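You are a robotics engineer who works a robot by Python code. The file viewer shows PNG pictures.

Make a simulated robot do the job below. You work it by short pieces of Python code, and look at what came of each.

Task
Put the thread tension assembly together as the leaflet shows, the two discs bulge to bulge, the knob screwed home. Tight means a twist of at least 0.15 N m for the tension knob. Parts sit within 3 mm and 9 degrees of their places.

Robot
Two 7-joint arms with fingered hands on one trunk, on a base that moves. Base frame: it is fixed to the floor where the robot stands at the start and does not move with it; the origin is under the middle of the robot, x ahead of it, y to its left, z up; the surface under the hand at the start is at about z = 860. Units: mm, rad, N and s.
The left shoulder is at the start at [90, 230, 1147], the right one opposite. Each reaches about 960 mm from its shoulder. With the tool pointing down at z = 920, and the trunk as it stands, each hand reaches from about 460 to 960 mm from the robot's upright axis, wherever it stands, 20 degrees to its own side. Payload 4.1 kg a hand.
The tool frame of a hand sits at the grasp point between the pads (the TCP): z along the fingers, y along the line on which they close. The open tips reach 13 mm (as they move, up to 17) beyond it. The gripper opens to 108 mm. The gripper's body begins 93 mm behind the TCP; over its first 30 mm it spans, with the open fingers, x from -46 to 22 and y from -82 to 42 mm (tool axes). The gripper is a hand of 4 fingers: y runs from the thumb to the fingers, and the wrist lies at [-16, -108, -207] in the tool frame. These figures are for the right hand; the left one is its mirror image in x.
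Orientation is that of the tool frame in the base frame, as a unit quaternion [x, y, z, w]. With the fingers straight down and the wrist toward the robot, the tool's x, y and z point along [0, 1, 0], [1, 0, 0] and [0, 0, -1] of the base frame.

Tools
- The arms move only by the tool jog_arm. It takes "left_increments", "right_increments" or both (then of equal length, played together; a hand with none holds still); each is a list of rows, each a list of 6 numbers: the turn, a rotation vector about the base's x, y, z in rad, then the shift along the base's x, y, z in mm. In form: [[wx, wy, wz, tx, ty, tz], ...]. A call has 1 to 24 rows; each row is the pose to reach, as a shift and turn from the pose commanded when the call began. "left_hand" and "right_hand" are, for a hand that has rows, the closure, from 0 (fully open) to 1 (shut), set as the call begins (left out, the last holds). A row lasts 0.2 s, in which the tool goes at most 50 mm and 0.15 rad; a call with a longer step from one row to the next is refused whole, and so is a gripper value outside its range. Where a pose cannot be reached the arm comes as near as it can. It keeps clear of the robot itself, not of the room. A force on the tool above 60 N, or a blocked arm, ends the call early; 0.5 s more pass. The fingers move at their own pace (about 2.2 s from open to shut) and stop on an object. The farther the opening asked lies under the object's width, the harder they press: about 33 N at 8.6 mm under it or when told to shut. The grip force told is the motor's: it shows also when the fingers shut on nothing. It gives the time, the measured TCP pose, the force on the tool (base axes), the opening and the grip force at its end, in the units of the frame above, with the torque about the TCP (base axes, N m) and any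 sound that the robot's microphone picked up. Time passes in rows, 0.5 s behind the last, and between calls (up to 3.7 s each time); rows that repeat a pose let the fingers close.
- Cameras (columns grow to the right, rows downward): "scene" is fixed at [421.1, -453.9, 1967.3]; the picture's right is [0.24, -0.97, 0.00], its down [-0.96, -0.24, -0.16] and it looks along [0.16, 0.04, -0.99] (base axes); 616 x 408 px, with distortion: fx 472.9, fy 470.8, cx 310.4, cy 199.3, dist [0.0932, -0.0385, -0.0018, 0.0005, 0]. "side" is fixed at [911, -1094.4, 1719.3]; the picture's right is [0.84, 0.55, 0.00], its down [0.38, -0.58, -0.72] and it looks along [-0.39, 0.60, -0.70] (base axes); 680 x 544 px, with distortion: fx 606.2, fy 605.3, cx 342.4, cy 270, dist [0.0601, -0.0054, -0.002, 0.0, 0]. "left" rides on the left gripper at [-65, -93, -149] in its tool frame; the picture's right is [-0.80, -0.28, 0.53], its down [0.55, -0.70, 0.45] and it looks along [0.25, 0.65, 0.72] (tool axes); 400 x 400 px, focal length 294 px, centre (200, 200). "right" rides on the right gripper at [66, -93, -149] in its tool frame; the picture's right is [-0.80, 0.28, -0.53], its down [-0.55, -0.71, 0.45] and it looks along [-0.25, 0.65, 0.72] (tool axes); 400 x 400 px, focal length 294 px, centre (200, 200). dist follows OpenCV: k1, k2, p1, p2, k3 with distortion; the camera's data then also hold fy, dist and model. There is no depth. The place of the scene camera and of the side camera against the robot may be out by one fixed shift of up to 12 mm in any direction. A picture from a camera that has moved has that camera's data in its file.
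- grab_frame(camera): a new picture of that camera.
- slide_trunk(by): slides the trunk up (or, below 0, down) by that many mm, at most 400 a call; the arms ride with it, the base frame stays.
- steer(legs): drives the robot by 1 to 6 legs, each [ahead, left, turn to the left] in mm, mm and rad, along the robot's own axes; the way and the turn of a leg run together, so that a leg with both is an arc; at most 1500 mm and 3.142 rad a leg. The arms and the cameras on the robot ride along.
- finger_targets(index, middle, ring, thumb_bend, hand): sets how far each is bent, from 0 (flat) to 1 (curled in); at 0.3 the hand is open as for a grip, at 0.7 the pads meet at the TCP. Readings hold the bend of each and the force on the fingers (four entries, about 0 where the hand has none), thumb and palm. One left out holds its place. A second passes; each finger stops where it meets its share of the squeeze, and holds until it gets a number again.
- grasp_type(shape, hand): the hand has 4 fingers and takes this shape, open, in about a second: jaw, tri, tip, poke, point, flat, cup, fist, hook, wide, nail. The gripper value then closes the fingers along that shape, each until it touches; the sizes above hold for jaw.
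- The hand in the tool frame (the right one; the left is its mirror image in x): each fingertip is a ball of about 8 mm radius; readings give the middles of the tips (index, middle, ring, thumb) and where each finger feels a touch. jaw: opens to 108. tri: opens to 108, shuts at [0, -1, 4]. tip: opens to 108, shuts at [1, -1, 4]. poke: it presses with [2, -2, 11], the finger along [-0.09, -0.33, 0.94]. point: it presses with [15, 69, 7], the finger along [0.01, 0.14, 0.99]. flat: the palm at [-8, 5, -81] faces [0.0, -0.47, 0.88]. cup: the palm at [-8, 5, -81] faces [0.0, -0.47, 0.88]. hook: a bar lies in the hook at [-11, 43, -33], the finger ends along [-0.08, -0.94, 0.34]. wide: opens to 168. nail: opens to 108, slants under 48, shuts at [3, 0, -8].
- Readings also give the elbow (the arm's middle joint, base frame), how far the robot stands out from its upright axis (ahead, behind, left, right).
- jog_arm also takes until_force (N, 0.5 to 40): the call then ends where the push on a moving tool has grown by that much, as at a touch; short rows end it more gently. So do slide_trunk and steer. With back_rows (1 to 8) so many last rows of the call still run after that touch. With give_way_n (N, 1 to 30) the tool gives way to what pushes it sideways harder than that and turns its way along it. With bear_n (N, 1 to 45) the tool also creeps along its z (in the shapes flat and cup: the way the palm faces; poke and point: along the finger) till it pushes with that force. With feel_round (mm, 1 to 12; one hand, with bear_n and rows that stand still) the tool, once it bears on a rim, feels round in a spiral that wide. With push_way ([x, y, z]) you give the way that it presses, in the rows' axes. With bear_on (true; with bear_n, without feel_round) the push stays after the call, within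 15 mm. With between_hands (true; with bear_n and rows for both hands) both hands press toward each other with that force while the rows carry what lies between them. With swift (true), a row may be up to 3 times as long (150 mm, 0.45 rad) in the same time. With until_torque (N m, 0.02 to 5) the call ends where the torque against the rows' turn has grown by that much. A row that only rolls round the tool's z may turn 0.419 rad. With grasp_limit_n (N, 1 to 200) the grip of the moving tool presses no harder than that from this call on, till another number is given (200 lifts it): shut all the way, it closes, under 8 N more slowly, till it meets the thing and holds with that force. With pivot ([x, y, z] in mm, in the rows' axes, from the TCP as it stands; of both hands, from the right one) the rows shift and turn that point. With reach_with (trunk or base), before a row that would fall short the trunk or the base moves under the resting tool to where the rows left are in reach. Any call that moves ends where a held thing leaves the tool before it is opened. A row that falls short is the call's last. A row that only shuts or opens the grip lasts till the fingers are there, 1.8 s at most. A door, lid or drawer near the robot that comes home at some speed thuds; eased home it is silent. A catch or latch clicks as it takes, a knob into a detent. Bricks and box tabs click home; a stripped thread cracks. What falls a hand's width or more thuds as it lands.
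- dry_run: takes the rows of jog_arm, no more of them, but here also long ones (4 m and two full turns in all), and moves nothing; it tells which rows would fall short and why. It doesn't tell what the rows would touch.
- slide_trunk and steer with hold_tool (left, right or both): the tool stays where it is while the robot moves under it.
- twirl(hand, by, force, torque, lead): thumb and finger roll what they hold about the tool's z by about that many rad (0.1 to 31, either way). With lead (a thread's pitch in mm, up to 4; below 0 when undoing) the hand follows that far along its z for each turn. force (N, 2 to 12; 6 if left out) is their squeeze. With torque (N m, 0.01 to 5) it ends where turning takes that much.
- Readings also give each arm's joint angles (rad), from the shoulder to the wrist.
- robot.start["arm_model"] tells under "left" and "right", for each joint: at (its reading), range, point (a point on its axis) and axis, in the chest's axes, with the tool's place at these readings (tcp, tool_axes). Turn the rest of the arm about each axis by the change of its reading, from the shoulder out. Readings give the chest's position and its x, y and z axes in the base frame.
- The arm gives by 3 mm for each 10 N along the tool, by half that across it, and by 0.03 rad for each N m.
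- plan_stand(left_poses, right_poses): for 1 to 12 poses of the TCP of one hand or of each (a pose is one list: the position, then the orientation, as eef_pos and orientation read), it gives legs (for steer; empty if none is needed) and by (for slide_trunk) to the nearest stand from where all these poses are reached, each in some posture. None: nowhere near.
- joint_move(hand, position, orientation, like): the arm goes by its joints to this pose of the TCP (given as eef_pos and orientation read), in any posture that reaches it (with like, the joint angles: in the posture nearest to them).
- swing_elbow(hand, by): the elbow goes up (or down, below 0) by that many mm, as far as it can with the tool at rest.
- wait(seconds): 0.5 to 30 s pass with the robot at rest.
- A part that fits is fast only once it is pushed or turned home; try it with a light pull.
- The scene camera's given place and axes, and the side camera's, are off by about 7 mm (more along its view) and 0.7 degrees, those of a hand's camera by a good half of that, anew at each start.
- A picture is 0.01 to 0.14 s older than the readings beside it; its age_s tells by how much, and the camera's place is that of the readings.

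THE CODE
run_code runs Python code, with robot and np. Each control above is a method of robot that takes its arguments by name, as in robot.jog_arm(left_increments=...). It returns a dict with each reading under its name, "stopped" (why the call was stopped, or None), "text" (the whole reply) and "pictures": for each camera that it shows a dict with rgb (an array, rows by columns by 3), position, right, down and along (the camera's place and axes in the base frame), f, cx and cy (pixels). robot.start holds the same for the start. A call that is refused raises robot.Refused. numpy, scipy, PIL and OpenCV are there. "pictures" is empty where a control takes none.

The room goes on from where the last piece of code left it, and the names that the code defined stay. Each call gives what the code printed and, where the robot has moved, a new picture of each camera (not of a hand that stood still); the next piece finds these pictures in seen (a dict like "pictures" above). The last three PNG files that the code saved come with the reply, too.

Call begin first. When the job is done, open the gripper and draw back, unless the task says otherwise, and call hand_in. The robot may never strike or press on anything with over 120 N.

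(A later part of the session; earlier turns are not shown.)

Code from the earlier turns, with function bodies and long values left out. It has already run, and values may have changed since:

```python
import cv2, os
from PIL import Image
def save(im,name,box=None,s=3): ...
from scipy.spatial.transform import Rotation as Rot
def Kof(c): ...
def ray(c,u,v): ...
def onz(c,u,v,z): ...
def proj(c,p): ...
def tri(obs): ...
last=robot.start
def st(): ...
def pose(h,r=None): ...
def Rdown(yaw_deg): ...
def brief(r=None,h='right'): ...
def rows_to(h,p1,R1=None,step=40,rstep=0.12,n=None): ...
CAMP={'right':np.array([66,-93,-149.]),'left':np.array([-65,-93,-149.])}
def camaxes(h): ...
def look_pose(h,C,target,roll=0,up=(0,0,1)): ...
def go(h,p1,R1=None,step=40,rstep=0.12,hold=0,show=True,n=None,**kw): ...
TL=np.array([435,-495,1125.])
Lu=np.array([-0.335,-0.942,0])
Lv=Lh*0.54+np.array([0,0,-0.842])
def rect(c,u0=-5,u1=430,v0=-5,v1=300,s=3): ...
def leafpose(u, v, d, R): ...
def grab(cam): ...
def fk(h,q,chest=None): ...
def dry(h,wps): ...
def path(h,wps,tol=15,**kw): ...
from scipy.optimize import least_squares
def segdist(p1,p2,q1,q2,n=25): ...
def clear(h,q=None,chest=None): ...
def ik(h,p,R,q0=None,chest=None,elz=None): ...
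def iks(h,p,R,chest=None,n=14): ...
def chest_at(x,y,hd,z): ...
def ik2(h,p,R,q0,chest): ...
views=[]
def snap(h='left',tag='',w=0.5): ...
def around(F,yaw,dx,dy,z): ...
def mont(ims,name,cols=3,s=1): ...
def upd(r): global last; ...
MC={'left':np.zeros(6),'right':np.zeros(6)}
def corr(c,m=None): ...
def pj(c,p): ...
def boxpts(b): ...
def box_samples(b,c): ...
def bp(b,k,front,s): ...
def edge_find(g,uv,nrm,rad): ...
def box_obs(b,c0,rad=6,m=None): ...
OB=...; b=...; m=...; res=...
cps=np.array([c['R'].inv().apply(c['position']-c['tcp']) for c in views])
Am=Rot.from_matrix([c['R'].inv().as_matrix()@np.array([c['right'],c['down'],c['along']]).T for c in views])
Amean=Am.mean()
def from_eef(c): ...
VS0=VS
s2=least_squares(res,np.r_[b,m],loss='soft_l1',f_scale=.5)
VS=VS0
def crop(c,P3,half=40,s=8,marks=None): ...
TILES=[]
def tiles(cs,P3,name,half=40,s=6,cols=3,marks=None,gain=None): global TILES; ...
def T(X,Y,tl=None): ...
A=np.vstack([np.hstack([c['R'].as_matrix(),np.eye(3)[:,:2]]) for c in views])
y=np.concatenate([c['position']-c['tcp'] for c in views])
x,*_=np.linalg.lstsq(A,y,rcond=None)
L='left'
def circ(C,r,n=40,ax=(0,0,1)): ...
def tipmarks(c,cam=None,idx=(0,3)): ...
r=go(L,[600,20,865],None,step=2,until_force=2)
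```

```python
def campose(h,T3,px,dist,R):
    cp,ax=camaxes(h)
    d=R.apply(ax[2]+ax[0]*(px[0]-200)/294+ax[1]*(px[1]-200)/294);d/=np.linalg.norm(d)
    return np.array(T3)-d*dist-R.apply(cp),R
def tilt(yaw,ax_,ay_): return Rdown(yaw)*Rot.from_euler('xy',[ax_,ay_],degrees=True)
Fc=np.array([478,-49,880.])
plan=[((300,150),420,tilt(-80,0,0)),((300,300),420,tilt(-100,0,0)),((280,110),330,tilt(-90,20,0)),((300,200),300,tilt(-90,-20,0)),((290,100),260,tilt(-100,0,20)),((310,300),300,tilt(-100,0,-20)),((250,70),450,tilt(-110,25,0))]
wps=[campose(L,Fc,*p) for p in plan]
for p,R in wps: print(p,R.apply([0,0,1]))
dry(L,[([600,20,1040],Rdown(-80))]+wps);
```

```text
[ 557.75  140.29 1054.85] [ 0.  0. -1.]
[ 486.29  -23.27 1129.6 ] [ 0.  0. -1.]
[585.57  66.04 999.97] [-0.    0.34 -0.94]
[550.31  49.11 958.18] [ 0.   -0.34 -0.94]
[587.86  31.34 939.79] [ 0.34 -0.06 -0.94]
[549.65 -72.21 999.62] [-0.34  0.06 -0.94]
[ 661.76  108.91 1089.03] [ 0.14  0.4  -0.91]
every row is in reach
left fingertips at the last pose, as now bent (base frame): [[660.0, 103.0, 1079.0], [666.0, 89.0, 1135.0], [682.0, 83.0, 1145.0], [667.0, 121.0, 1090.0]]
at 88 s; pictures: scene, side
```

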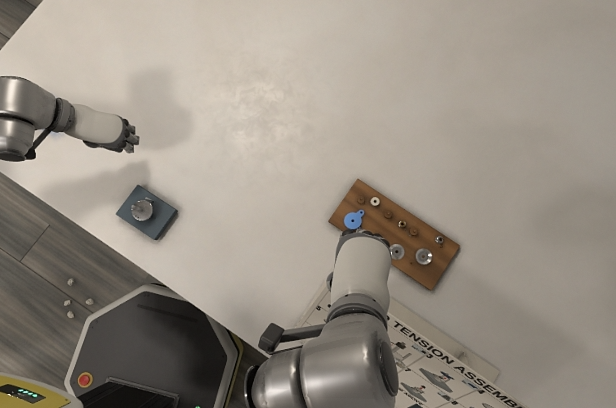

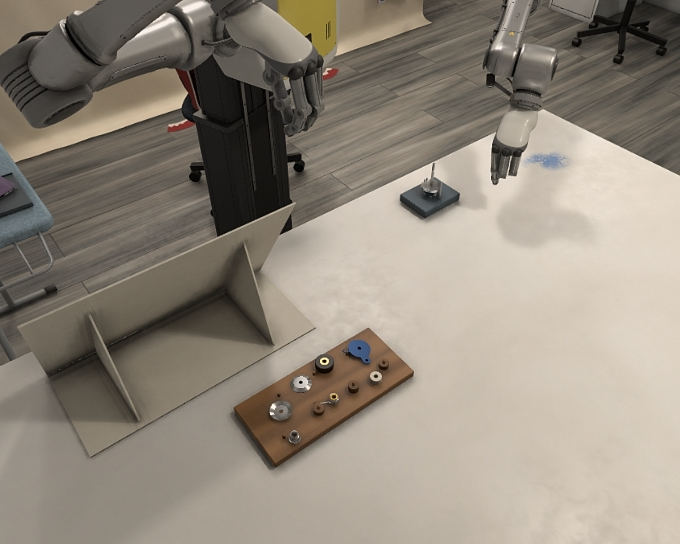

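```python
path(L,[([600,20,1040],Rdown(-80))],show=False)
for w in wps:
    if not path(L,[w],show=False): break
    snap(tag='fix')
def calib(VS,b,m,rads=(7,4,3),extra=None,z0=860.3):
    for rad in rads:
        OB=[box_obs(b,c,rad,m) for c in VS]
        n=len(VS)
        def res(x,split=False):
            out=[]
            for i,(c0,ob) in enumerate(zip(VS,OB)):
                c=corr(c0,x[7:13]+np.r_[x[13+6*i:16+6*i]*0.001,x[16+6*i:19+6*i]*0.4])
                cs,ns=boxpts(x[:7]);cs=np.array(cs)
                k=np.array([o[0] for o in ob]);fr=np.array([o[1] for o in ob]);ss=np.array([o[2] for o in ob])[:,None]
                P3=cs[k]*(1-ss)+cs[(k+1)%4]*ss;P3[:,2]=np.where(fr,x[6],x[5])
                out.append(((pj(c,P3)-np.array([o[3] for o in ob]))*np.array([o[4] for o in ob])).sum(1))
            if split:return out
            e=[o/0.5 for o in out]+[x[7:10]/0.006,x[10:13]/2.5,x[13:]]
            if z0: e.append([(x[6]-z0)/0.7])
            if extra: e.append(extra(x[7:13]))
            return np.concatenate(e)
        s=least_squares(res,np.r_[b,m,np.zeros(6*n)],loss='soft_l1',f_scale=2);b,m=s.x[:7],s.x[7:13]
    C=np.linalg.inv(s.jac.T@s.jac)
    print(b,np.degrees(b[2]),'rot',np.degrees(m[:3]),'sh',m[3:],'sd',np.degrees(np.sqrt(np.diag(C))[7:10]),np.sqrt(np.diag(C))[10:13],'cost',s.cost,'\n noise',s.x[13:].reshape(-1,6).std(0),[round(float(np.std(o)),2) for o in res(s.x,True)])
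    return b,m
VS=views[1:10]+views[13:]
b1,m1=calib(VS,b,m,z0=None)
b2,m2=calib([from_eef(c) for c in VS],b,m,z0=None)
for mm,ff in ((m1,lambda c:c),(m2,from_eef)):
    for i,uv in zip((10,11,12),[(193.6,225.2),(198.4,238),(203.2,246.4)]):
        c=views[i];print(pj(corr(ff(c),mm),c['tcp']+c['R'].apply(c['tips'][0]))[0]-uv)
```

```text
13 fix tcp [ 556.4  142.8 1056.6] cam in tool [ -63.92  -94.02 -146.26] [0.2517, 0.6489, 0.718]
14 fix tcp [ 488.1  -24.7 1130.6] cam in tool [ -64.46  -93.8  -148.62] [0.2492, 0.6501, 0.718]
15 fix tcp [583.3  65.8 997.1] cam in tool [ -65.01  -94.13 -148.48] [0.249, 0.6476, 0.7201]
16 fix tcp [551.6  48.1 958.1] cam in tool [ -64.84  -92.85 -149.13] [0.2504, 0.6491, 0.7183]
17 fix tcp [589.1  30.3 939.9] cam in tool [ -65.86  -92.82 -149.41] [0.2506, 0.6477, 0.7195]
18 fix tcp [ 550.8  -74.  1000.5] cam in tool [ -66.53  -94.3  -147.93] [0.2473, 0.6498, 0.7188]
19 fix tcp [ 657.6  114.  1088.8] cam in tool [ -65.13  -93.65 -150.12] [0.2514, 0.6496, 0.7175]
[478.13 -48.89  -0.33 109.56  83.48 878.78 862.49] -18.7596382531344 rot [-0.18  0.2   0.4 ] sh [-0.68  1.4   1.49] sd [0.09 0.11 0.1 ] [0.74 0.64 0.65] cost 47.839695068570684 
 noise [0.59 0.64 0.3  0.67 0.76 0.53] [0.14, 0.14, 0.13, 0.11, 0.14, 0.08, 0.08, 0.11, 0.1, 0.24, 0.15, 0.12, 0.15, 0.12, 0.19, 0.11]
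[477.55 -50.65  -0.32 109.42  83.39 877.59 860.77] -18.423867965504826 rot [-0.36 -0.13  0.18] sh [1.78 0.3  2.7 ] sd [0.09 0.11 0.09] [0.73 0.64 0.64] cost 48.36769081705546 
 noise [0.69 0.43 0.21 0.51 0.73 0.52] [0.1, 0.13, 0.13, 0.12, 0.13, 0.08, 0.08, 0.12, 0.13, 0.16, 0.14, 0.14, 0.43, 0.14, 0.19, 0.12]
[-0.24 -6.46]
[-0.48 -5.94]
[ 0.49 -5.09]
[-3.33 -2.46]
[-3.77 -1.69]
[-2.91 -0.66]
at 104 s; pictures: scene, left, side
```

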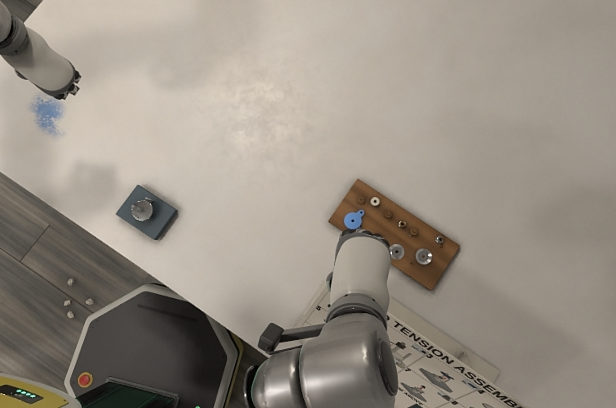

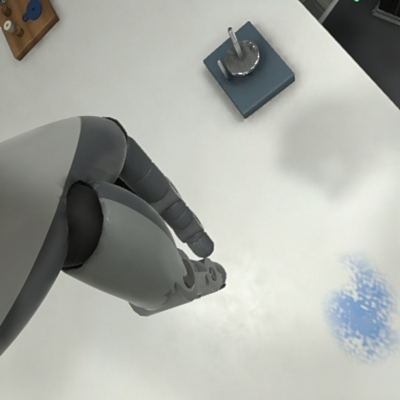

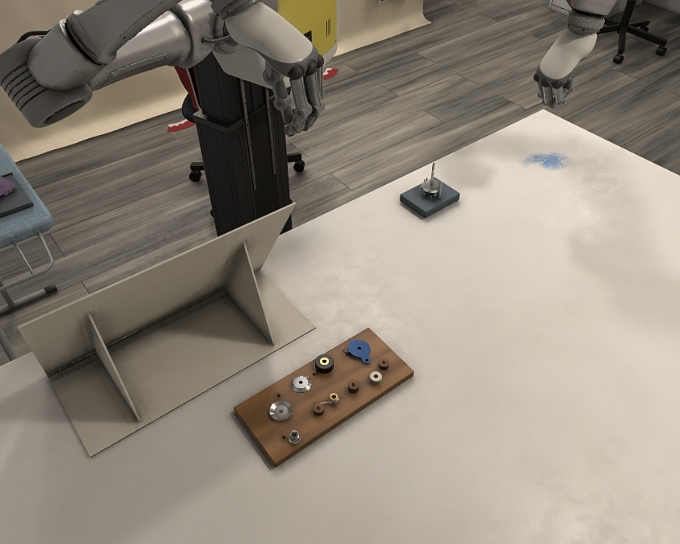

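```python
cps=np.array([c['R'].inv().apply(c['position']-c['tcp']) for c in views])
Amean=Rot.from_matrix([c['R'].inv().as_matrix()@np.array([c['right'],c['down'],c['along']]).T for c in views]).mean()
NOM={'left':(cps.mean(0),Amean)}
axr=np.array([[-0.80,0.28,-0.53],[-0.55,-0.71,0.45],[-0.25,0.65,0.72]])
NOM['right']=(np.array([66,-93,-149.]),Rot.from_matrix(axr.T))
def fuse(c):
    if c.get('fused'): return c
    d=dict(c);cp,Am=NOM[c['hand']]
    Rc=Rot.from_matrix(np.array([c['right'],c['down'],c['along']]).T)*Am.inv()
    pc=c['position']-Rc.apply(cp)
    R=Rot.concatenate([Rc,c['R']]).mean();p=(pc+c['tcp'])/2
    d['raw']=c;d['tcp'],d['R']=p,R;d['position']=p+R.apply(cp);d['right'],d['down'],d['along']=(R*Am).as_matrix().T;d['fused']=True
    return d
views=[fuse(c) for c in views]
VS=views[1:10]+views[13:]
b,m=calib(VS,b1,m1,z0=860.3)
MC['left']=m
for i,uv in zip((10,11,12),[(193.6,225.2),(198.4,238),(203.2,246.4)]):
    c=views[i];print(pj(corr(c),c['tcp']+c['R'].apply(c['tips'][0]))[0]-uv)
TL0=[(views[i],)+t[1:] for i,t in zip((1,3,4,6,8,9),TILES)];TILES=TL0
print('stud',tri([T(137,140),T(670,88),T(1112,148),T(151,606),T(632,600),T(1117,590)]))
print('pin',tri([T(166,50),T(508,205),T(1032,204),T(92,846),T(628,877),T(1057,793)]))
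print('short a',tri([T(312,427),T(905,349),T(1350,342),T(392,700),T(1342,735)]))
print('short b',tri([T(362,408),T(918,302),T(1372,297),T(1330,709)]))
print('platform',tri([T(313,308),T(777,333),T(1265,308),T(302,795),T(780,790),T(1260,797)]))
def snap(h='left',tag='',w=0.5,quiet=False):
    if w: upd(robot.wait(seconds=w))
    r=robot.grab_frame(camera=h)
    c=dict(r['pictures'][h]);
    c['tcp'],c['R']=pose(h);c['tips']=np.array(last[h+'_fingertips']);c['hand']=h;c['tag']=tag
    c['q']=np.array(last[h+'_joint angles'])
    c=fuse(c);views.append(c)
    if not quiet: print(len(views)-1,h,tag,'tcp',c['tcp'],'reading-fused',c['raw']['tcp']-c['tcp'])
    return c
path(L,[([620,250,1150],Rdown(-15))])
print(last['left_joint angles'],last['stands out'])
```

```text
[477.81 -49.78  -0.32 109.58  83.49 877.54 860.95] -18.606525404766614 rot [-0.25  0.03  0.3 ] sh [0.95 0.91 2.32] sd [0.09 0.11 0.09] [0.64 0.56 0.59] cost 33.8970515677689 
 noise [0.35 0.35 0.13 0.36 0.47 0.45] [0.12, 0.14, 0.12, 0.11, 0.14, 0.08, 0.06, 0.12, 0.12, 0.14, 0.15, 0.12, 0.15, 0.12, 0.18, 0.12]
[-2.68 -3.59]
[-3.06 -2.91]
[-2.16 -1.95]
stud (array([477.8 , -49.37, 960.76]), [0.3, 0.6, 0.3, 0.3, 0.5, 0.3])
pin (array([504.52, -58.43, 928.9 ]), [0.2, 0.6, 0.6, 0.6, 0.9, 0.7])
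short a (array([461.71, -40.47, 909.39]), [0.2, 0.8, 0.4, 0.4, 0.2])
short b (array([459.47, -47.1 , 909.11]), [0.3, 0.9, 0.8, 0.2])
platform (array([477.41, -49.91, 900.47]), [0.2, 0.4, 0.3, 0.8, 0.6, 0.1])
t=107.5 stop=None p=[ 621.4  246.6 1150.8] yaw=-15.0 z=[0.004, -0.002, -1.0] F=[0.5, 0.2, 0.7] T=[0.02, 0.0, -0.02] open=3.9 gf=0.1 ff=[0.0, 0.1, 0.0, 0.1, 0.0, 0.0] elbow=[287.9, 552.6, 1345.0]
[1.45, 1.4, -1.267, 2.206, 1.234, -1.091, 1.007] [671.0, 289.0, 624.0, 694.0]
at 107 s; pictures: scene, left, side
```

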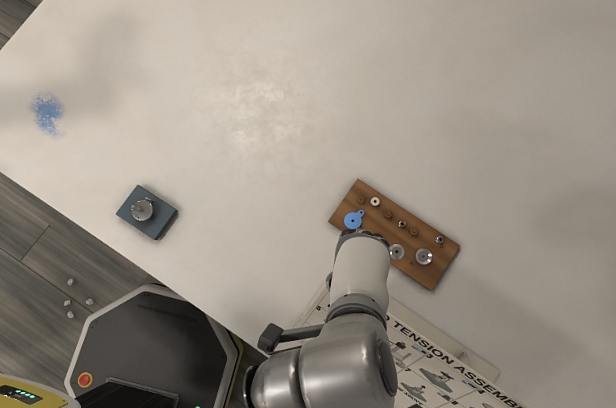

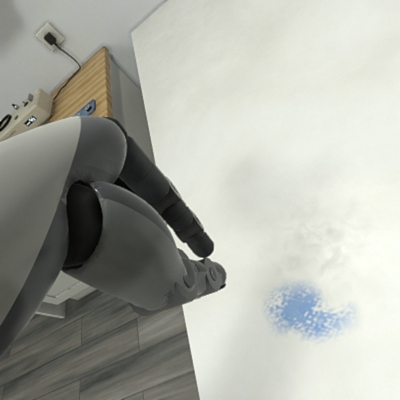

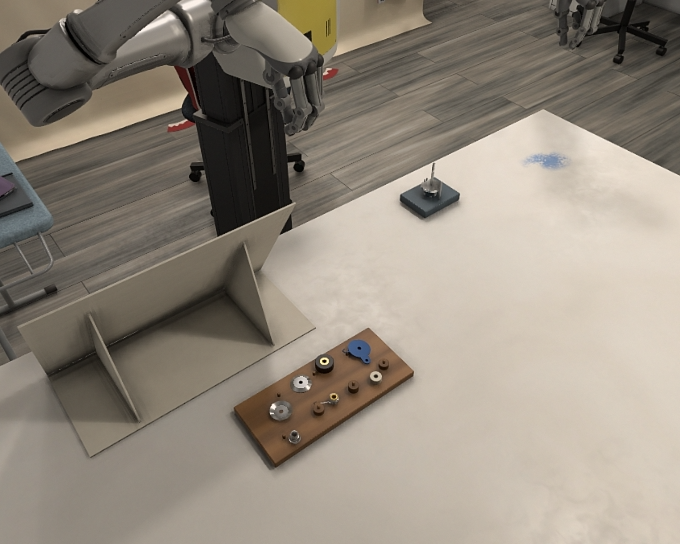

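```python
RT='right'
LEAF=np.array([TL+u*Lu+v*Lv for u in np.linspace(0,425,30) for v in np.linspace(0,300,16)])
def ptseg(Pts,a,b):
    d=b-a;t=np.clip((Pts-a)@d/(d@d),0,1)[:,None];return np.linalg.norm(Pts-(a+t*d),axis=1).min()
def clear(h,q=None,chest=None):
    q=q if q is not None else last[h+'_joint angles']
    tcp,Rt,pts,ax=fk(h,q,chest);cam=tcp+Rt@CAMP[h]
    return np.round([ptseg(LEAF,a,b) for a,b in [(pts[1],pts[3]),(pts[3],pts[5]),(pts[5],tcp),(pts[5],cam)]])
ST=np.array([477.7,-49.7,960.5])
planR=[((110,200),400,tilt(-10,0,0)),((100,280),330,tilt(20,0,0)),((120,130),380,tilt(30,0,0)),((100,200),300,tilt(20,0,20)),((100,150),300,tilt(10,15,0)),((110,220),270,tilt(40,0,0)),((90,200),260,tilt(0,0,0))]
wpsR=[campose(RT,Fc,*p) for p in planR]
OBSP=campose(RT,ST-[0,0,10],(120,120),205,tilt(20,0,0))
for p,R in wpsR+[OBSP]: print(p,R.apply([0,0,1]),p+R.apply(CAMP[RT]))
dry(RT,[([480,-330,1230],Rdown(0))]+wpsR+[OBSP]);
```

```text
[ 345.8   -90.03 1069.05] [ 0.  0. -1.] [ 265.67   -8.89 1218.05]
[ 471.31  -80.12 1041.2 ] [ 0.  0. -1.] [ 361.35  -49.91 1190.2 ]
[ 379.13 -222.24 1002.27] [ 0.  0. -1.] [ 265.59 -211.58 1151.27]
[ 452.91 -169.11  956.58] [-0.12  0.32 -0.94] [ 361.73 -190.52 1119.16]
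[ 424.58 -157.85  985.07] [-0.25 -0.04 -0.97] [ 362.63 -101.75 1153.06]
[ 482.44 -116.65  967.11] [ 0.  0. -1.] [ 368.77 -125.87 1116.11]
[ 438.19 -126.61  955.69] [ 0.  0. -1.] [ 345.19  -60.61 1104.69]
[ 457.64 -150.86  944.58] [ 0.  0. -1.] [ 347.68 -120.65 1093.58]
right hand would fall short: row 2, 3, 4, 5, 6, 7, 8, 9 (row 2: joint 4 at its end (1 is at the shoulder); short by 280.0 mm and 0.157 rad; another posture of the arm reaches the last pose; with reach_with the robot looks for a place from which the rows are in reach)
right fingertips at the last pose, as now bent (base frame): [[464.0, -139.0, 940.0], [471.0, -156.0, 940.0], [477.0, -172.0, 944.0], [446.0, -154.0, 941.0]]
at 107 s; pictures: scene, side
```

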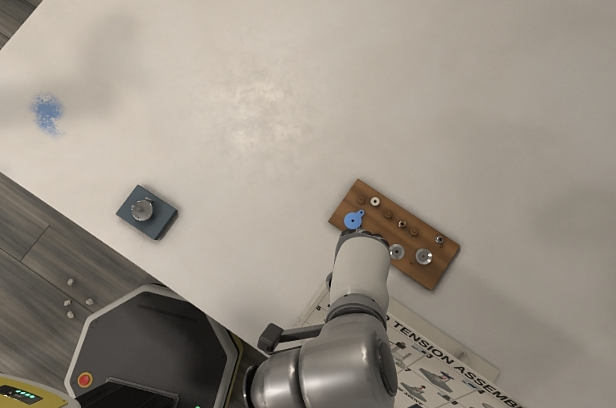

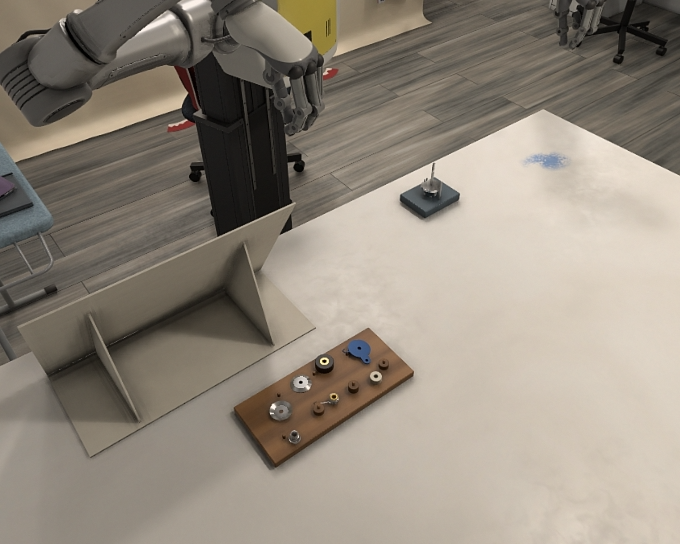

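```python
r=upd(robot.steer(legs=[[-130,45,0]]));print(r['robot x, y, heading'],r['stopped']);brief(h=RT)
planR=[((100,250),360,tilt(10,0,0)),((100,280),330,tilt(30,0,0)),((120,130),360,tilt(45,0,0)),((100,200),300,tilt(30,0,20)),((100,150),300,tilt(20,15,0)),((110,220),280,tilt(55,0,0)),((80,180),270,tilt(10,0,0))]
wpsR=[campose(RT,Fc,*p) for p in planR]
OBSP=campose(RT,ST-[0,0,10],(120,110),215,tilt(30,0,0))
for p,R in wpsR+[OBSP]: print(p,R.apply([0,0,1]),p+R.apply(CAMP[RT]))
dry(RT,[([430,-300,1230],Rdown(5))]+wpsR+[OBSP]);
```

```text
[-132.8, 44.9, 0.002] None
t=109.4 stop=None p=[ 322.7 -451.5 1280.3] yaw=-0.3 z=[0.001, -0.001, -1.0] F=[0.1, 0.7, -0.2] T=[0.02, -0.02, 0.02] open=5.8 gf=0.1 ff=[0.0, 0.0, 0.1, 0.0, 0.0, 0.1] elbow=[-41.6, -574.2, 1284.3]
[ 432.5   -99.07 1060.41] [ 0.  0. -1.] [ 329.45  -50.22 1209.41]
[ 476.82  -80.81 1041.2 ] [ 0.  0. -1.] [ 363.28  -70.15 1190.2 ]
[ 435.94 -230.76  988.08] [ 0.  0. -1.] [ 323.51 -249.86 1137.08]
[ 474.14 -171.64  956.58] [-0.17  0.3  -0.94] [ 388.07 -208.56 1119.16]
[ 444.29 -165.47  985.07] [-0.24 -0.09 -0.97] [ 373.54 -120.99 1153.06]
[ 496.61 -116.99  975.79] [ 0.  0. -1.] [ 389.2  -155.32 1124.79]
[ 442.46 -150.68  958.08] [ 0.  0. -1.] [ 339.41 -101.84 1107.08]
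[ 468.6  -162.1   947.19] [ 0.  0. -1.] [ 355.06 -151.44 1096.19]
every row is in reach
right fingertips at the last pose, as now bent (base frame): [[473.0, -151.0, 943.0], [482.0, -166.0, 943.0], [492.0, -180.0, 947.0], [458.0, -168.0, 944.0]]
at 109 s; pictures: scene, right, left, side
```

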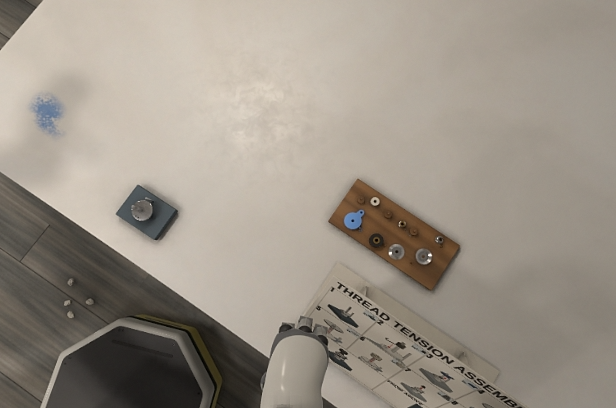

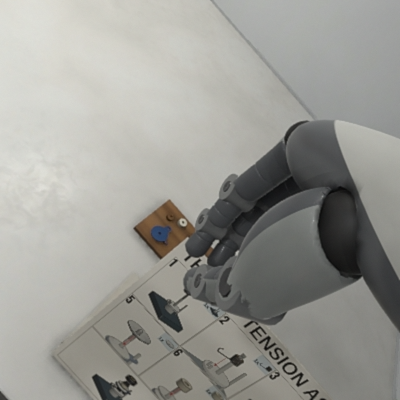

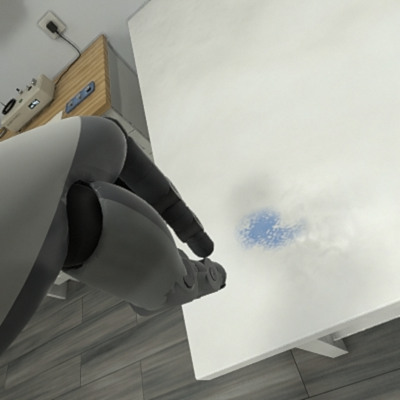

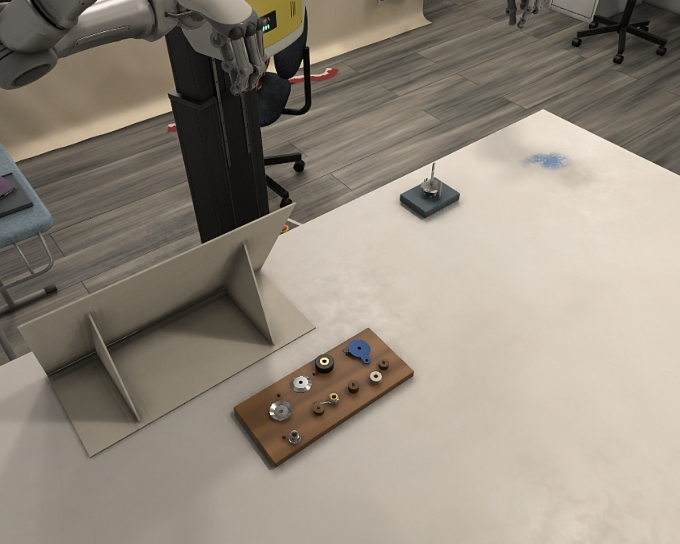

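```python
n0=len(views)
path(RT,[([430,-300,1230],Rdown(5))],show=False);print(clear(RT))
for w in wpsR+[OBSP]:
    if not path(RT,[w],show=False): break
    snap(RT,tag='fix');print(clear(RT),last['right_joint angles'])
    if clear(RT).min()<100: break
mont([v['rgb'] for v in views[n0:]],'a.png',4)
```

```text
[545. 379. 228. 376.]
   >> right hand out of reach, approached as far as the arm can: row 7 (row 7: joint 1, 2 at its end (1 is at the shoulder); short by 33.0 mm and 0.017 rad)
HALT: off by 32.02686666146445 None
time: 113.8
left_eef_pos: [489.2, 294.1, 1150.4]
left_orientation: [0.794, 0.608, 0.002, 0.002]
left_force: [0.6, -0.4, -0.1]
left_torque: [0.0, -0.03, -0.03]
left_opening: 3.9
left_gripper_force: 0.0
left_shape: tip
left_bend: [0.67, 0.93, 0.95, 0.69]
left_finger forces: [0.0, 0.0, 0.0, 0.0, 0.0, 0.0]
left_fingertips: [[-1.0, 10.2, 5.4], [9.8, -3.6, -49.7], [27.5, -8.0, -59.6], [-0.3, -12.8, 3.8]
Traceback (most recent call last):
  File "code29", line 8, in <module>
    mont([v['rgb'] for v in views[n0:]],'a.png',4)
    ~~~~^^^^^^^^^^^^^^^^^^^^^^^^^^^^^^^^^^^^^^^^^^
  File "code16", line 24, in mont
    Image.fromarray(np.vstack([np.hstack(ims[i:i+cols]) for i in range(0,len(ims),cols)])).save(name)
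                    ~~~~~~~~~^^^^^^^^^^^^^^^^^^^^^^^^^^^^^^^^^^^^^^^^^^^^^^^^^^^^^^^^^^^^
ValueError: need at least one array to concatenate
at 114 s; pictures: scene, right, side
```

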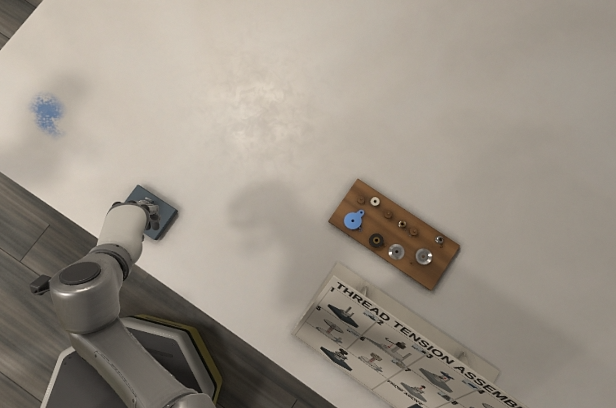

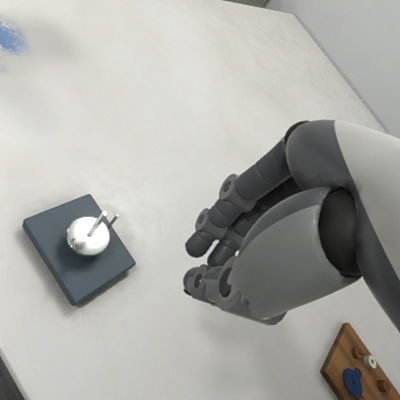

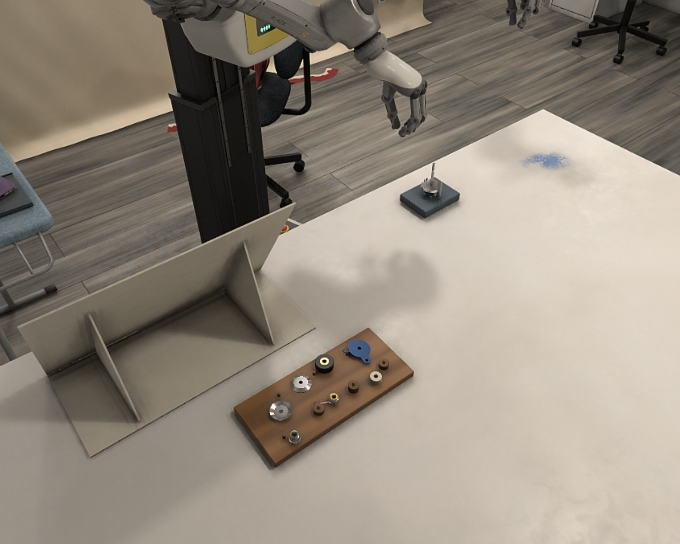

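```python
print(last['right_joint angles'],last['right_elbow'],pose(RT)[0])
path(RT,[([430,-160,1170],Rdown(15))])
ch=(np.array(last['chest position']),np.array(last['chest axes']).T)
for q0 in ([1.3,0.9,1.3,2.0,2.0,-1.2,0.5],[1.3,0.9,1.3,2.0,-1.2,1.2,-2.5],[1.3,0.9,1.3,2.0,-1.2,-1.2,-0.5],[1.3,0.9,1.3,2.0,2.0,1.2,2]):
    for p,R in [(np.array([430,-160,1170.]),Rdown(15)),OBSP]:
        q,e=ik2(RT,p,R,q0,ch);print(q,round(e,1),clear(RT,q),fk(RT,q)[2][3].round())
```

```text
[-1.148, 2.553, 1.059, 2.295, 0.927, -0.846, 1.639] [164.5, -431.8, 1426.5] [ 429.9 -125.3 1078.6]
t=114.9 stop=None p=[ 429.3 -158.  1169.5] yaw=15.0 z=[0.002, -0.001, -1.0] F=[0.2, 0.7, -0.4] T=[-0.01, 0.01, -0.01] open=5.8 gf=0.1 ff=[0.0, 0.1, 0.0, 0.0, 0.0, 0.1] elbow=[102.6, -449.7, 1468.1]
[ 0.9   0.85 -0.31  2.35  1.07 -1.94  0.91] 0.0 [184. 184. 337. 399.] [ 234. -426. 1134.]
[ 0.47  0.65 -0.39  2.13  0.72 -1.51  0.32] 0.0 [187. 180. 267. 267.] [ 138. -398.  985.]
[ 0.94  0.89 -0.18  1.99 -2.06  1.87 -2.59] 0.0 [194. 194. 337. 399.] [ 235. -436. 1159.]
[ 0.61  0.91 -0.45  1.82 -2.12  1.24 -2.97] 0.0 [201. 181. 267. 267.] [ 159. -463. 1075.]
[ 2.38 -0.37  2.25  1.99 -1.31 -1.37 -1.39] 0.0 [571. 399. 337. 399.] [ 185.   92. 1420.]
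[ 1.9  -0.37  2.29  1.84 -0.89 -1.38 -1.79] 0.0 [546. 267. 267. 267.] [ 263.   51. 1286.]
[ 2.44 -0.37  2.43  2.37  1.97  1.35  1.37] 0.0 [572. 399. 337. 399.] [ 174.   98. 1427.]
[ 1.91 -0.37  2.54  2.13  2.4   1.43  1.  ] 6.3 [545. 259. 259. 259.] [ 261.   54. 1279.]
at 115 s; pictures: scene, right, side
```

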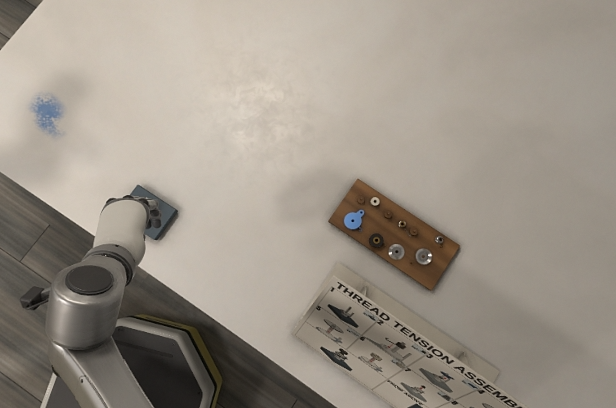

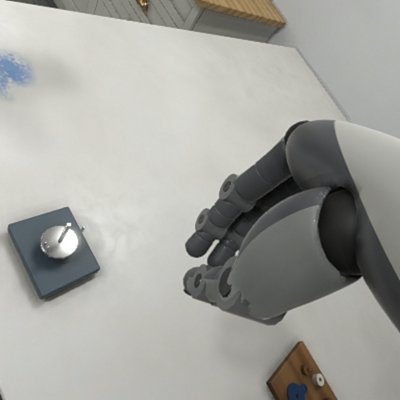

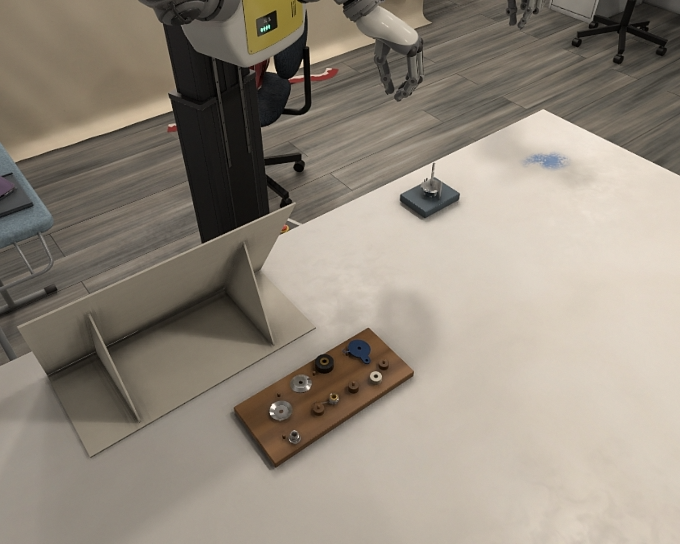

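```python
q,e=ik2(RT,np.array([430,-160,1170.]),Rdown(15),[1.5,1.0,-1.0,2.3,1.5,-1.4,1.0],ch);print(q,e,clear(RT,q))
r=upd(robot.joint_move(hand=RT,position=[430,-160,1170],orientation=list(Rdown(15).as_quat()),like=list(q)));brief(r,RT);print(r['right_joint angles'])
n0=len(views)
for w in wpsR+[OBSP]:
    if not path(RT,[w],show=False): break
    snap(RT,tag='fix');print(clear(RT),last['right_joint angles'])
    if clear(RT).min()<100: break
mont([v['rgb'] for v in views[n0:]],'a.png',4)
```

```text
[ 1.3   1.35 -0.98  2.38  1.24 -1.32  1.13] 0.004117104330965435 [312. 312. 337. 399.]
t=119.9 stop=None p=[ 430.  -160.4 1168.8] yaw=15.0 z=[-0.001, -0.002, -1.0] F=[-0.1, -0.2, 0.5] T=[0.01, 0.0, 0.01] open=5.8 gf=0.0 ff=[0.1, 0.0, 0.0, 0.1, 0.0, 0.0] elbow=[173.8, -503.7, 1306.4]
[1.286, 1.335, -0.937, 2.389, 1.243, -1.356, 1.138]
20 right fix tcp [ 431.06 -101.04 1059.92] reading-fused [-0.36 -0.86 -0.92]
[232. 232. 376. 404.] [1.173, 1.103, -1.131, 2.41, 0.866, -1.442, 1.4]
21 right fix tcp [ 479.55  -76.76 1043.69] reading-fused [-0.45 -0.24  0.01]
[223. 222. 376. 377.] [1.175, 1.059, -1.138, 2.208, 0.962, -1.157, 0.969]
22 right fix tcp [ 434.02 -231.44  986.63] reading-fused [0.18 0.34 0.17]
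[316. 196. 201. 202.] [0.956, 1.457, -1.134, 2.232, 1.272, -0.724, 0.318]
23 right fix tcp [ 473.17 -171.8   959.43] reading-fused [ 0.03 -0.7   0.97]
[263. 166. 198. 198.] [0.942, 1.271, -1.129, 2.051, 1.353, -0.668, 0.59]
24 right fix tcp [ 445.22 -163.13  984.18] reading-fused [ 0.28 -0.27 -0.08]
[244. 222. 306. 316.] [1.145, 1.169, -1.227, 2.19, 1.119, -1.225, 0.99]
25 right fix tcp [ 498.21 -117.27  976.86] reading-fused [ 0.49 -0.53  0.94]
[232. 198. 289. 289.] [1.155, 1.133, -1.234, 2.03, 1.306, -0.803, 0.248]
26 right fix tcp [ 440.76 -151.23  955.33] reading-fused [-0.46 -0.47  0.67]
[226. 216. 307. 319.] [0.909, 1.147, -1.162, 2.323, 0.62, -1.253, 1.306]
27 right fix tcp [ 469.32 -161.92  944.71] reading-fused [ 0.48 -0.48  0.29]
[240. 201. 271. 272.] [0.967, 1.203, -1.211, 2.187, 0.815, -0.929, 0.878]
at 135 s; pictures: scene, right, side, a.png
```

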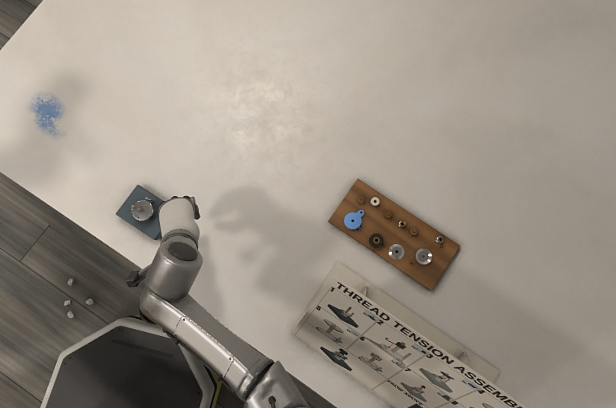

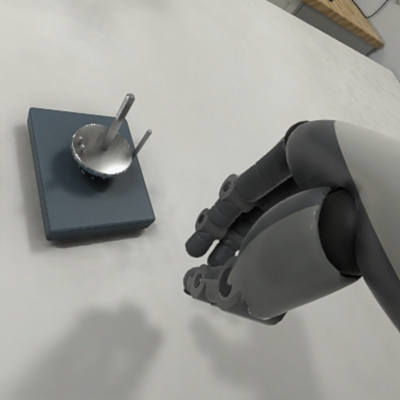

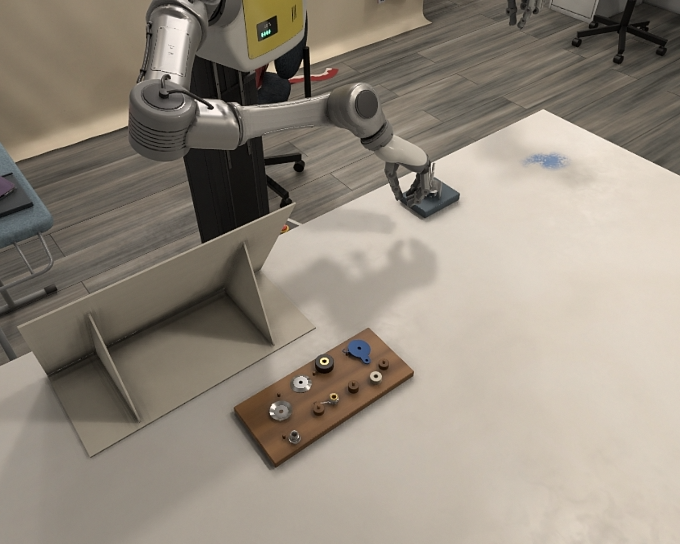

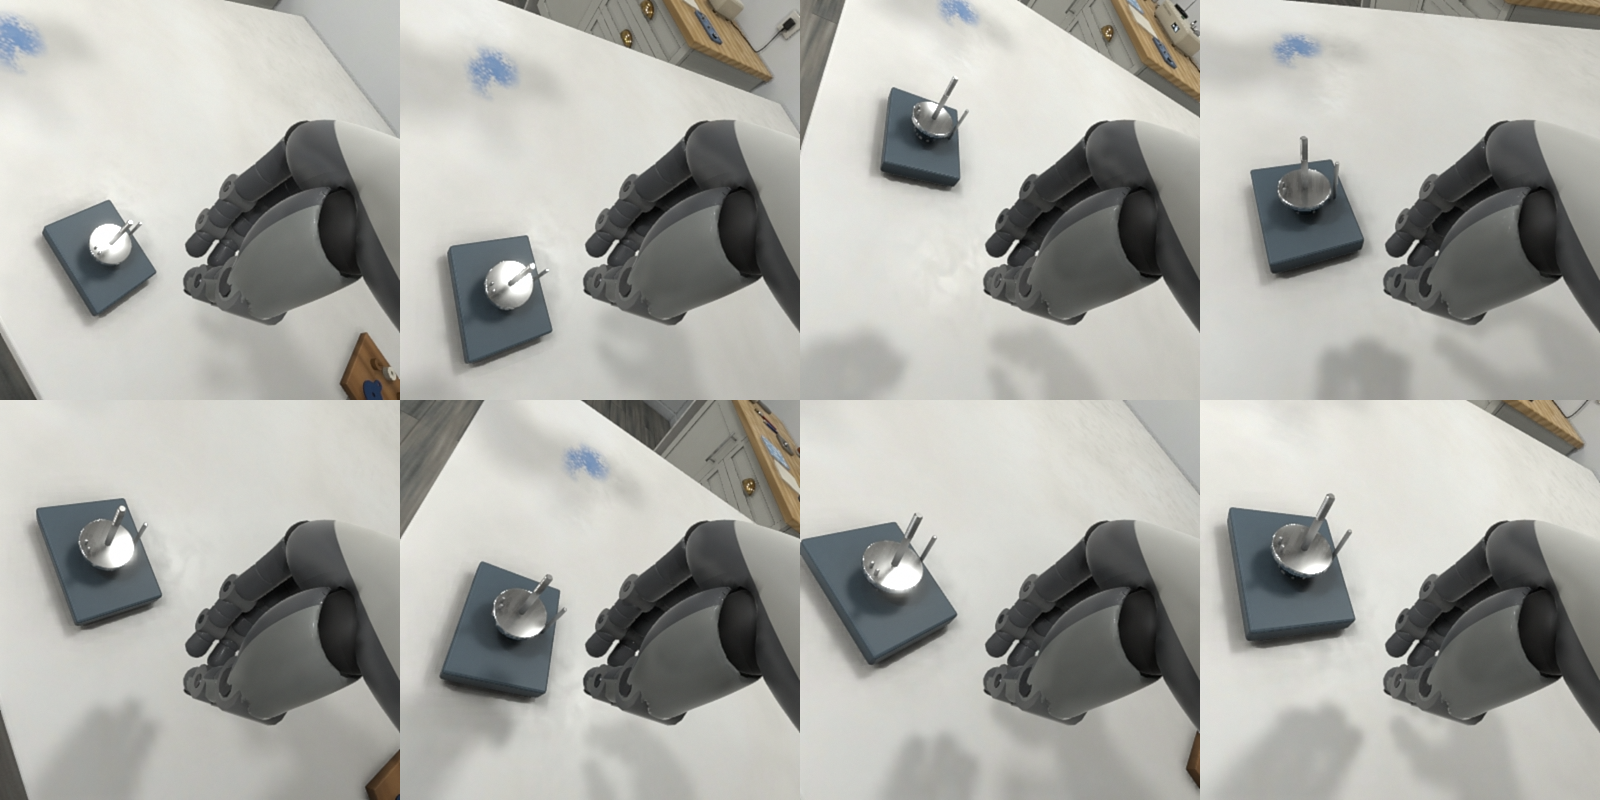

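```python
BOX=b.copy()
bR,mR=calib(views[20:28],b,np.zeros(6),rads=(9,6,4,3),z0=860.6)
def calib_fixed(VS,b,m,rads=(6,4,3)):
    for rad in rads:
        OB=[box_obs(b,c,rad,m) for c in VS];n=len(VS);cs=np.array(boxpts(b)[0])
        def res(x):
            out=[]
            for i,(c0,ob) in enumerate(zip(VS,OB)):
                c=corr(c0,x[:6]+np.r_[x[6+6*i:9+6*i]*0.001,x[9+6*i:12+6*i]*0.4])
                k=np.array([o[0] for o in ob]);fr=np.array([o[1] for o in ob]);ss=np.array([o[2] for o in ob])[:,None]
                P3=cs[k]*(1-ss)+cs[(k+1)%4]*ss;P3[:,2]=np.where(fr,b[6],b[5])
                out.append(((pj(c,P3)-np.array([o[3] for o in ob]))*np.array([o[4] for o in ob])).sum(1)/.5)
            return np.concatenate(out+[x[:3]/.006,x[3:6]/2.5,x[6:]])
        s=least_squares(res,np.r_[m,np.zeros(6*n)],loss='soft_l1',f_scale=2);m=s.x[:6]
    print(np.degrees(m[:3]),m[3:],s.cost,s.x[6:].reshape(-1,6).std(0));return m
MC['right']=calib_fixed(views[20:28],BOX,mR)
QOBS=last['right_joint angles']
path(RT,[([460,-190,1080],Rdown(25)),([440,-220,1250],Rdown(15))]);print(clear(RT),last['right_joint angles'])
def drive_to(x,y,hd,**kw):
    X,Y,H=last['robot x, y, heading'];dh=np.radians(hd)-H
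    def loc(H): 
        c,s=np.cos(H),np.sin(H);return [c*(x-X)+s*(y-Y),-s*(x-X)+c*(y-Y)]
    legs=[[0,0,dh],loc(H+dh)+[0]] if dh<0 else [loc(H)+[0],[0,0,dh]]
    r=upd(robot.steer(legs=legs,**kw));print('base',r['robot x, y, heading'],r['stopped']);return r
```

```text
[478.52 -49.61  -0.33 109.54  83.36 877.89 861.52] -18.689333257926542 rot [ 0.19 -0.08  0.23] sh [-3.7   0.02  4.77] sd [0.16 0.19 0.19] [1.39 1.09 1.25] cost 19.302668078036362 
 noise [0.33 0.55 0.12 0.62 0.41 0.48] [0.11, 0.13, 0.14, 0.12, 0.13, 0.12, 0.13, 0.13]
[ 0.21 -0.08  0.14] [-4.07  0.55  4.07] 20.388455876932554 [0.37 0.6  0.16 0.73 0.48 0.59]
t=136.0 stop=None p=[ 459.5 -189.5 1077.8] yaw=25.3 z=[0.001, 0.002, -1.0] F=[-0.2, -0.1, 0.6] T=[-0.05, 0.04, 0.0] open=5.8 gf=0.1 ff=[0.1, 0.0, 0.0, 0.0, 0.0, 0.0] elbow=[151.8, -520.7, 1281.4]
t=137.5 stop=None p=[ 441.2 -216.3 1256.9] yaw=15.0 z=[-0.002, 0.001, -1.0] F=[-0.9, -0.1, -0.2] T=[0.02, 0.01, -0.01] open=5.8 gf=0.0 ff=[0.0, 0.1, 0.0, 0.1, 0.0, 0.0] elbow=[128.8, -517.1, 1358.1]
[368. 365. 310. 426.] [1.492, 1.482, -0.939, 2.224, 1.539, -1.34, 0.908]
at 138 s; pictures: scene, right, side
```

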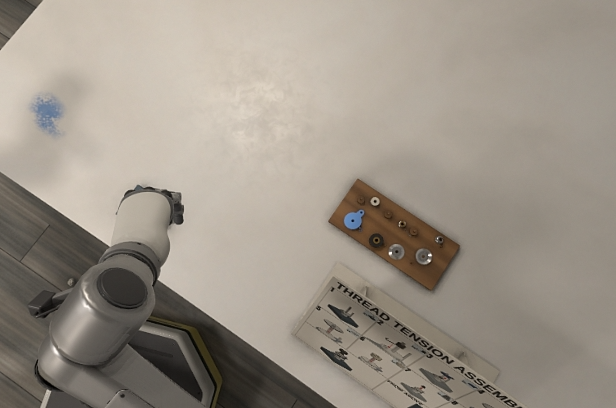

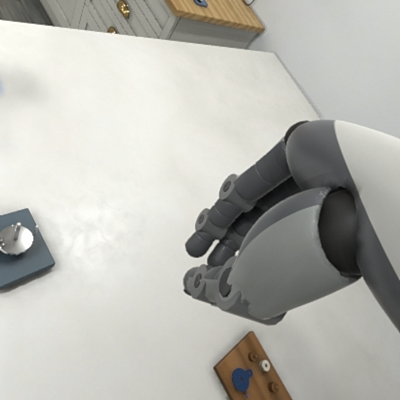

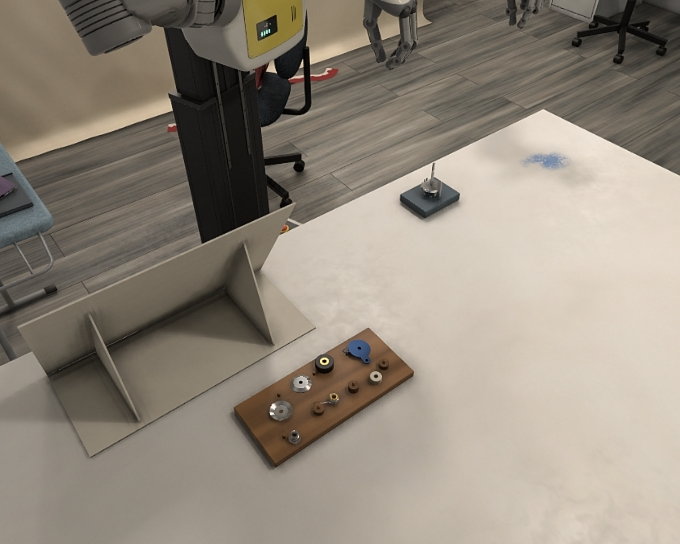

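```python
print('wall',onz(corr(views[7]),283,78,0),onz(corr(views[7]),340,30,0))
def rframe(x,y,z,yaw):
    X,Y,H=last['robot x, y, heading'];return np.array([X,Y,0])+Rot.from_euler('z',H).apply([x,y,z]),Rdown(yaw+np.degrees(H))
path(L,[rframe(590,530,1200,0)]);print(last['left_joint angles'])
drive_to(-15,-45,-85);brief(h=L);print(clear(L),clear(RT))
```

```text
wall [ -544.98 -1024.64     0.  ] [-891.46 -859.55    0.  ]
t=140.1 stop=None p=[ 456.5  575.7 1199.1] yaw=0.1 z=[-0.003, 0.003, -1.0] F=[-0.3, 0.5, 0.4] T=[-0.01, -0.01, -0.03] open=3.9 gf=0.0 ff=[0.0, 0.1, 0.0, 0.0, 0.0, 0.1] elbow=[8.2, 639.4, 1365.4]
[1.353, 1.824, -1.175, 1.918, 1.6, -1.04, 0.503]
base [-15.8, -50.0, -1.551] None
t=145.8 stop=None p=[ 526.3 -628.9 1200.3] yaw=-88.5 z=[0.0, -0.004, -1.0] F=[-0.2, 1.2, 1.1] T=[-0.02, 0.0, 0.0] open=3.9 gf=0.0 ff=[0.0, 0.0, 0.0, 0.1, 0.0, 0.0] elbow=[581.7, -179.2, 1363.3]
[383. 299. 152. 228.] [712. 764. 588. 669.]
at 146 s; pictures: scene, right, left, side
```

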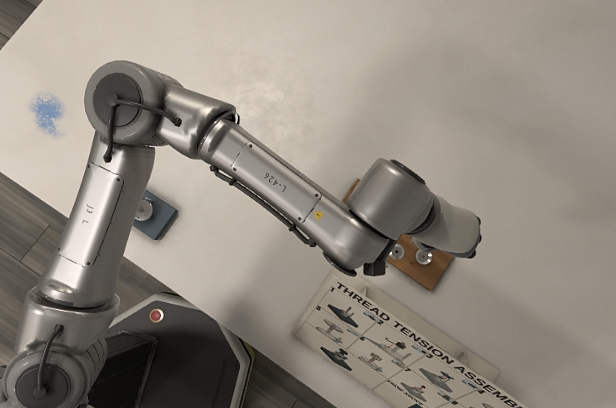

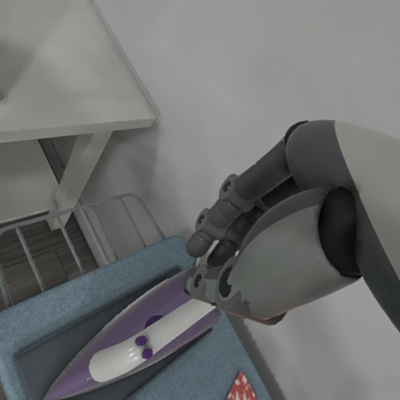

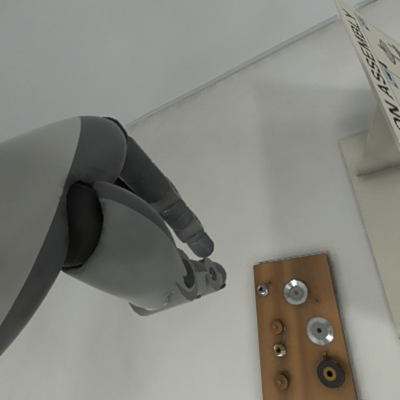

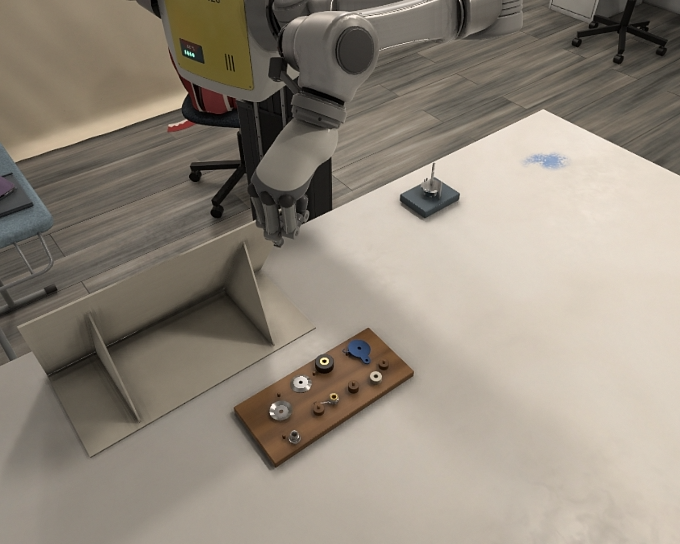

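```python
tcp,Rt,pts,ax=fk(L,last['left_joint angles'])
def ov(c,mk,s=2):
    im=cv2.resize(c['rgb'],None,fx=s,fy=s,interpolation=cv2.INTER_CUBIC).copy()
    for P3,col in mk:
        for p in np.atleast_2d(proj(corr(c),P3)): cv2.circle(im,(int((p[0]+.5)*s),int((p[1]+.5)*s)),2,col,-1)
    return im
mk=[(pts,(255,0,0)),(pts[5]+np.arange(0,101,20)[:,None]*ax[5],(0,255,0)),(pts[5]-np.arange(20,101,20)[:,None]*ax[5],(0,0,255)),(pts[5]+np.arange(20,301,20)[:,None]*ax[4],(255,255,0)),(tcp+Rt@CAMP[L],(255,0,255))]
Image.fromarray(ov(seen['scene'],mk)).save('a.png');Image.fromarray(ov(seen['side'],mk)[:600,300:1200]).save('b.png')
print(pts,ax[5],ax[4])
```

```text
[[ 152.79 -119.27 1232.17]
 [ 221.91 -138.81 1248.27]
 [ 332.04 -141.22 1280.75]
 [ 586.91 -178.02 1361.62]
 [ 573.15 -286.31 1376.89]
 [ 542.81 -516.19 1406.95]
 [ 543.55 -549.42 1363.2 ]] [-0.89  0.36 -0.29] [ 0.39  0.92 -0.05]
at 146 s; pictures: a.png, b.png
```

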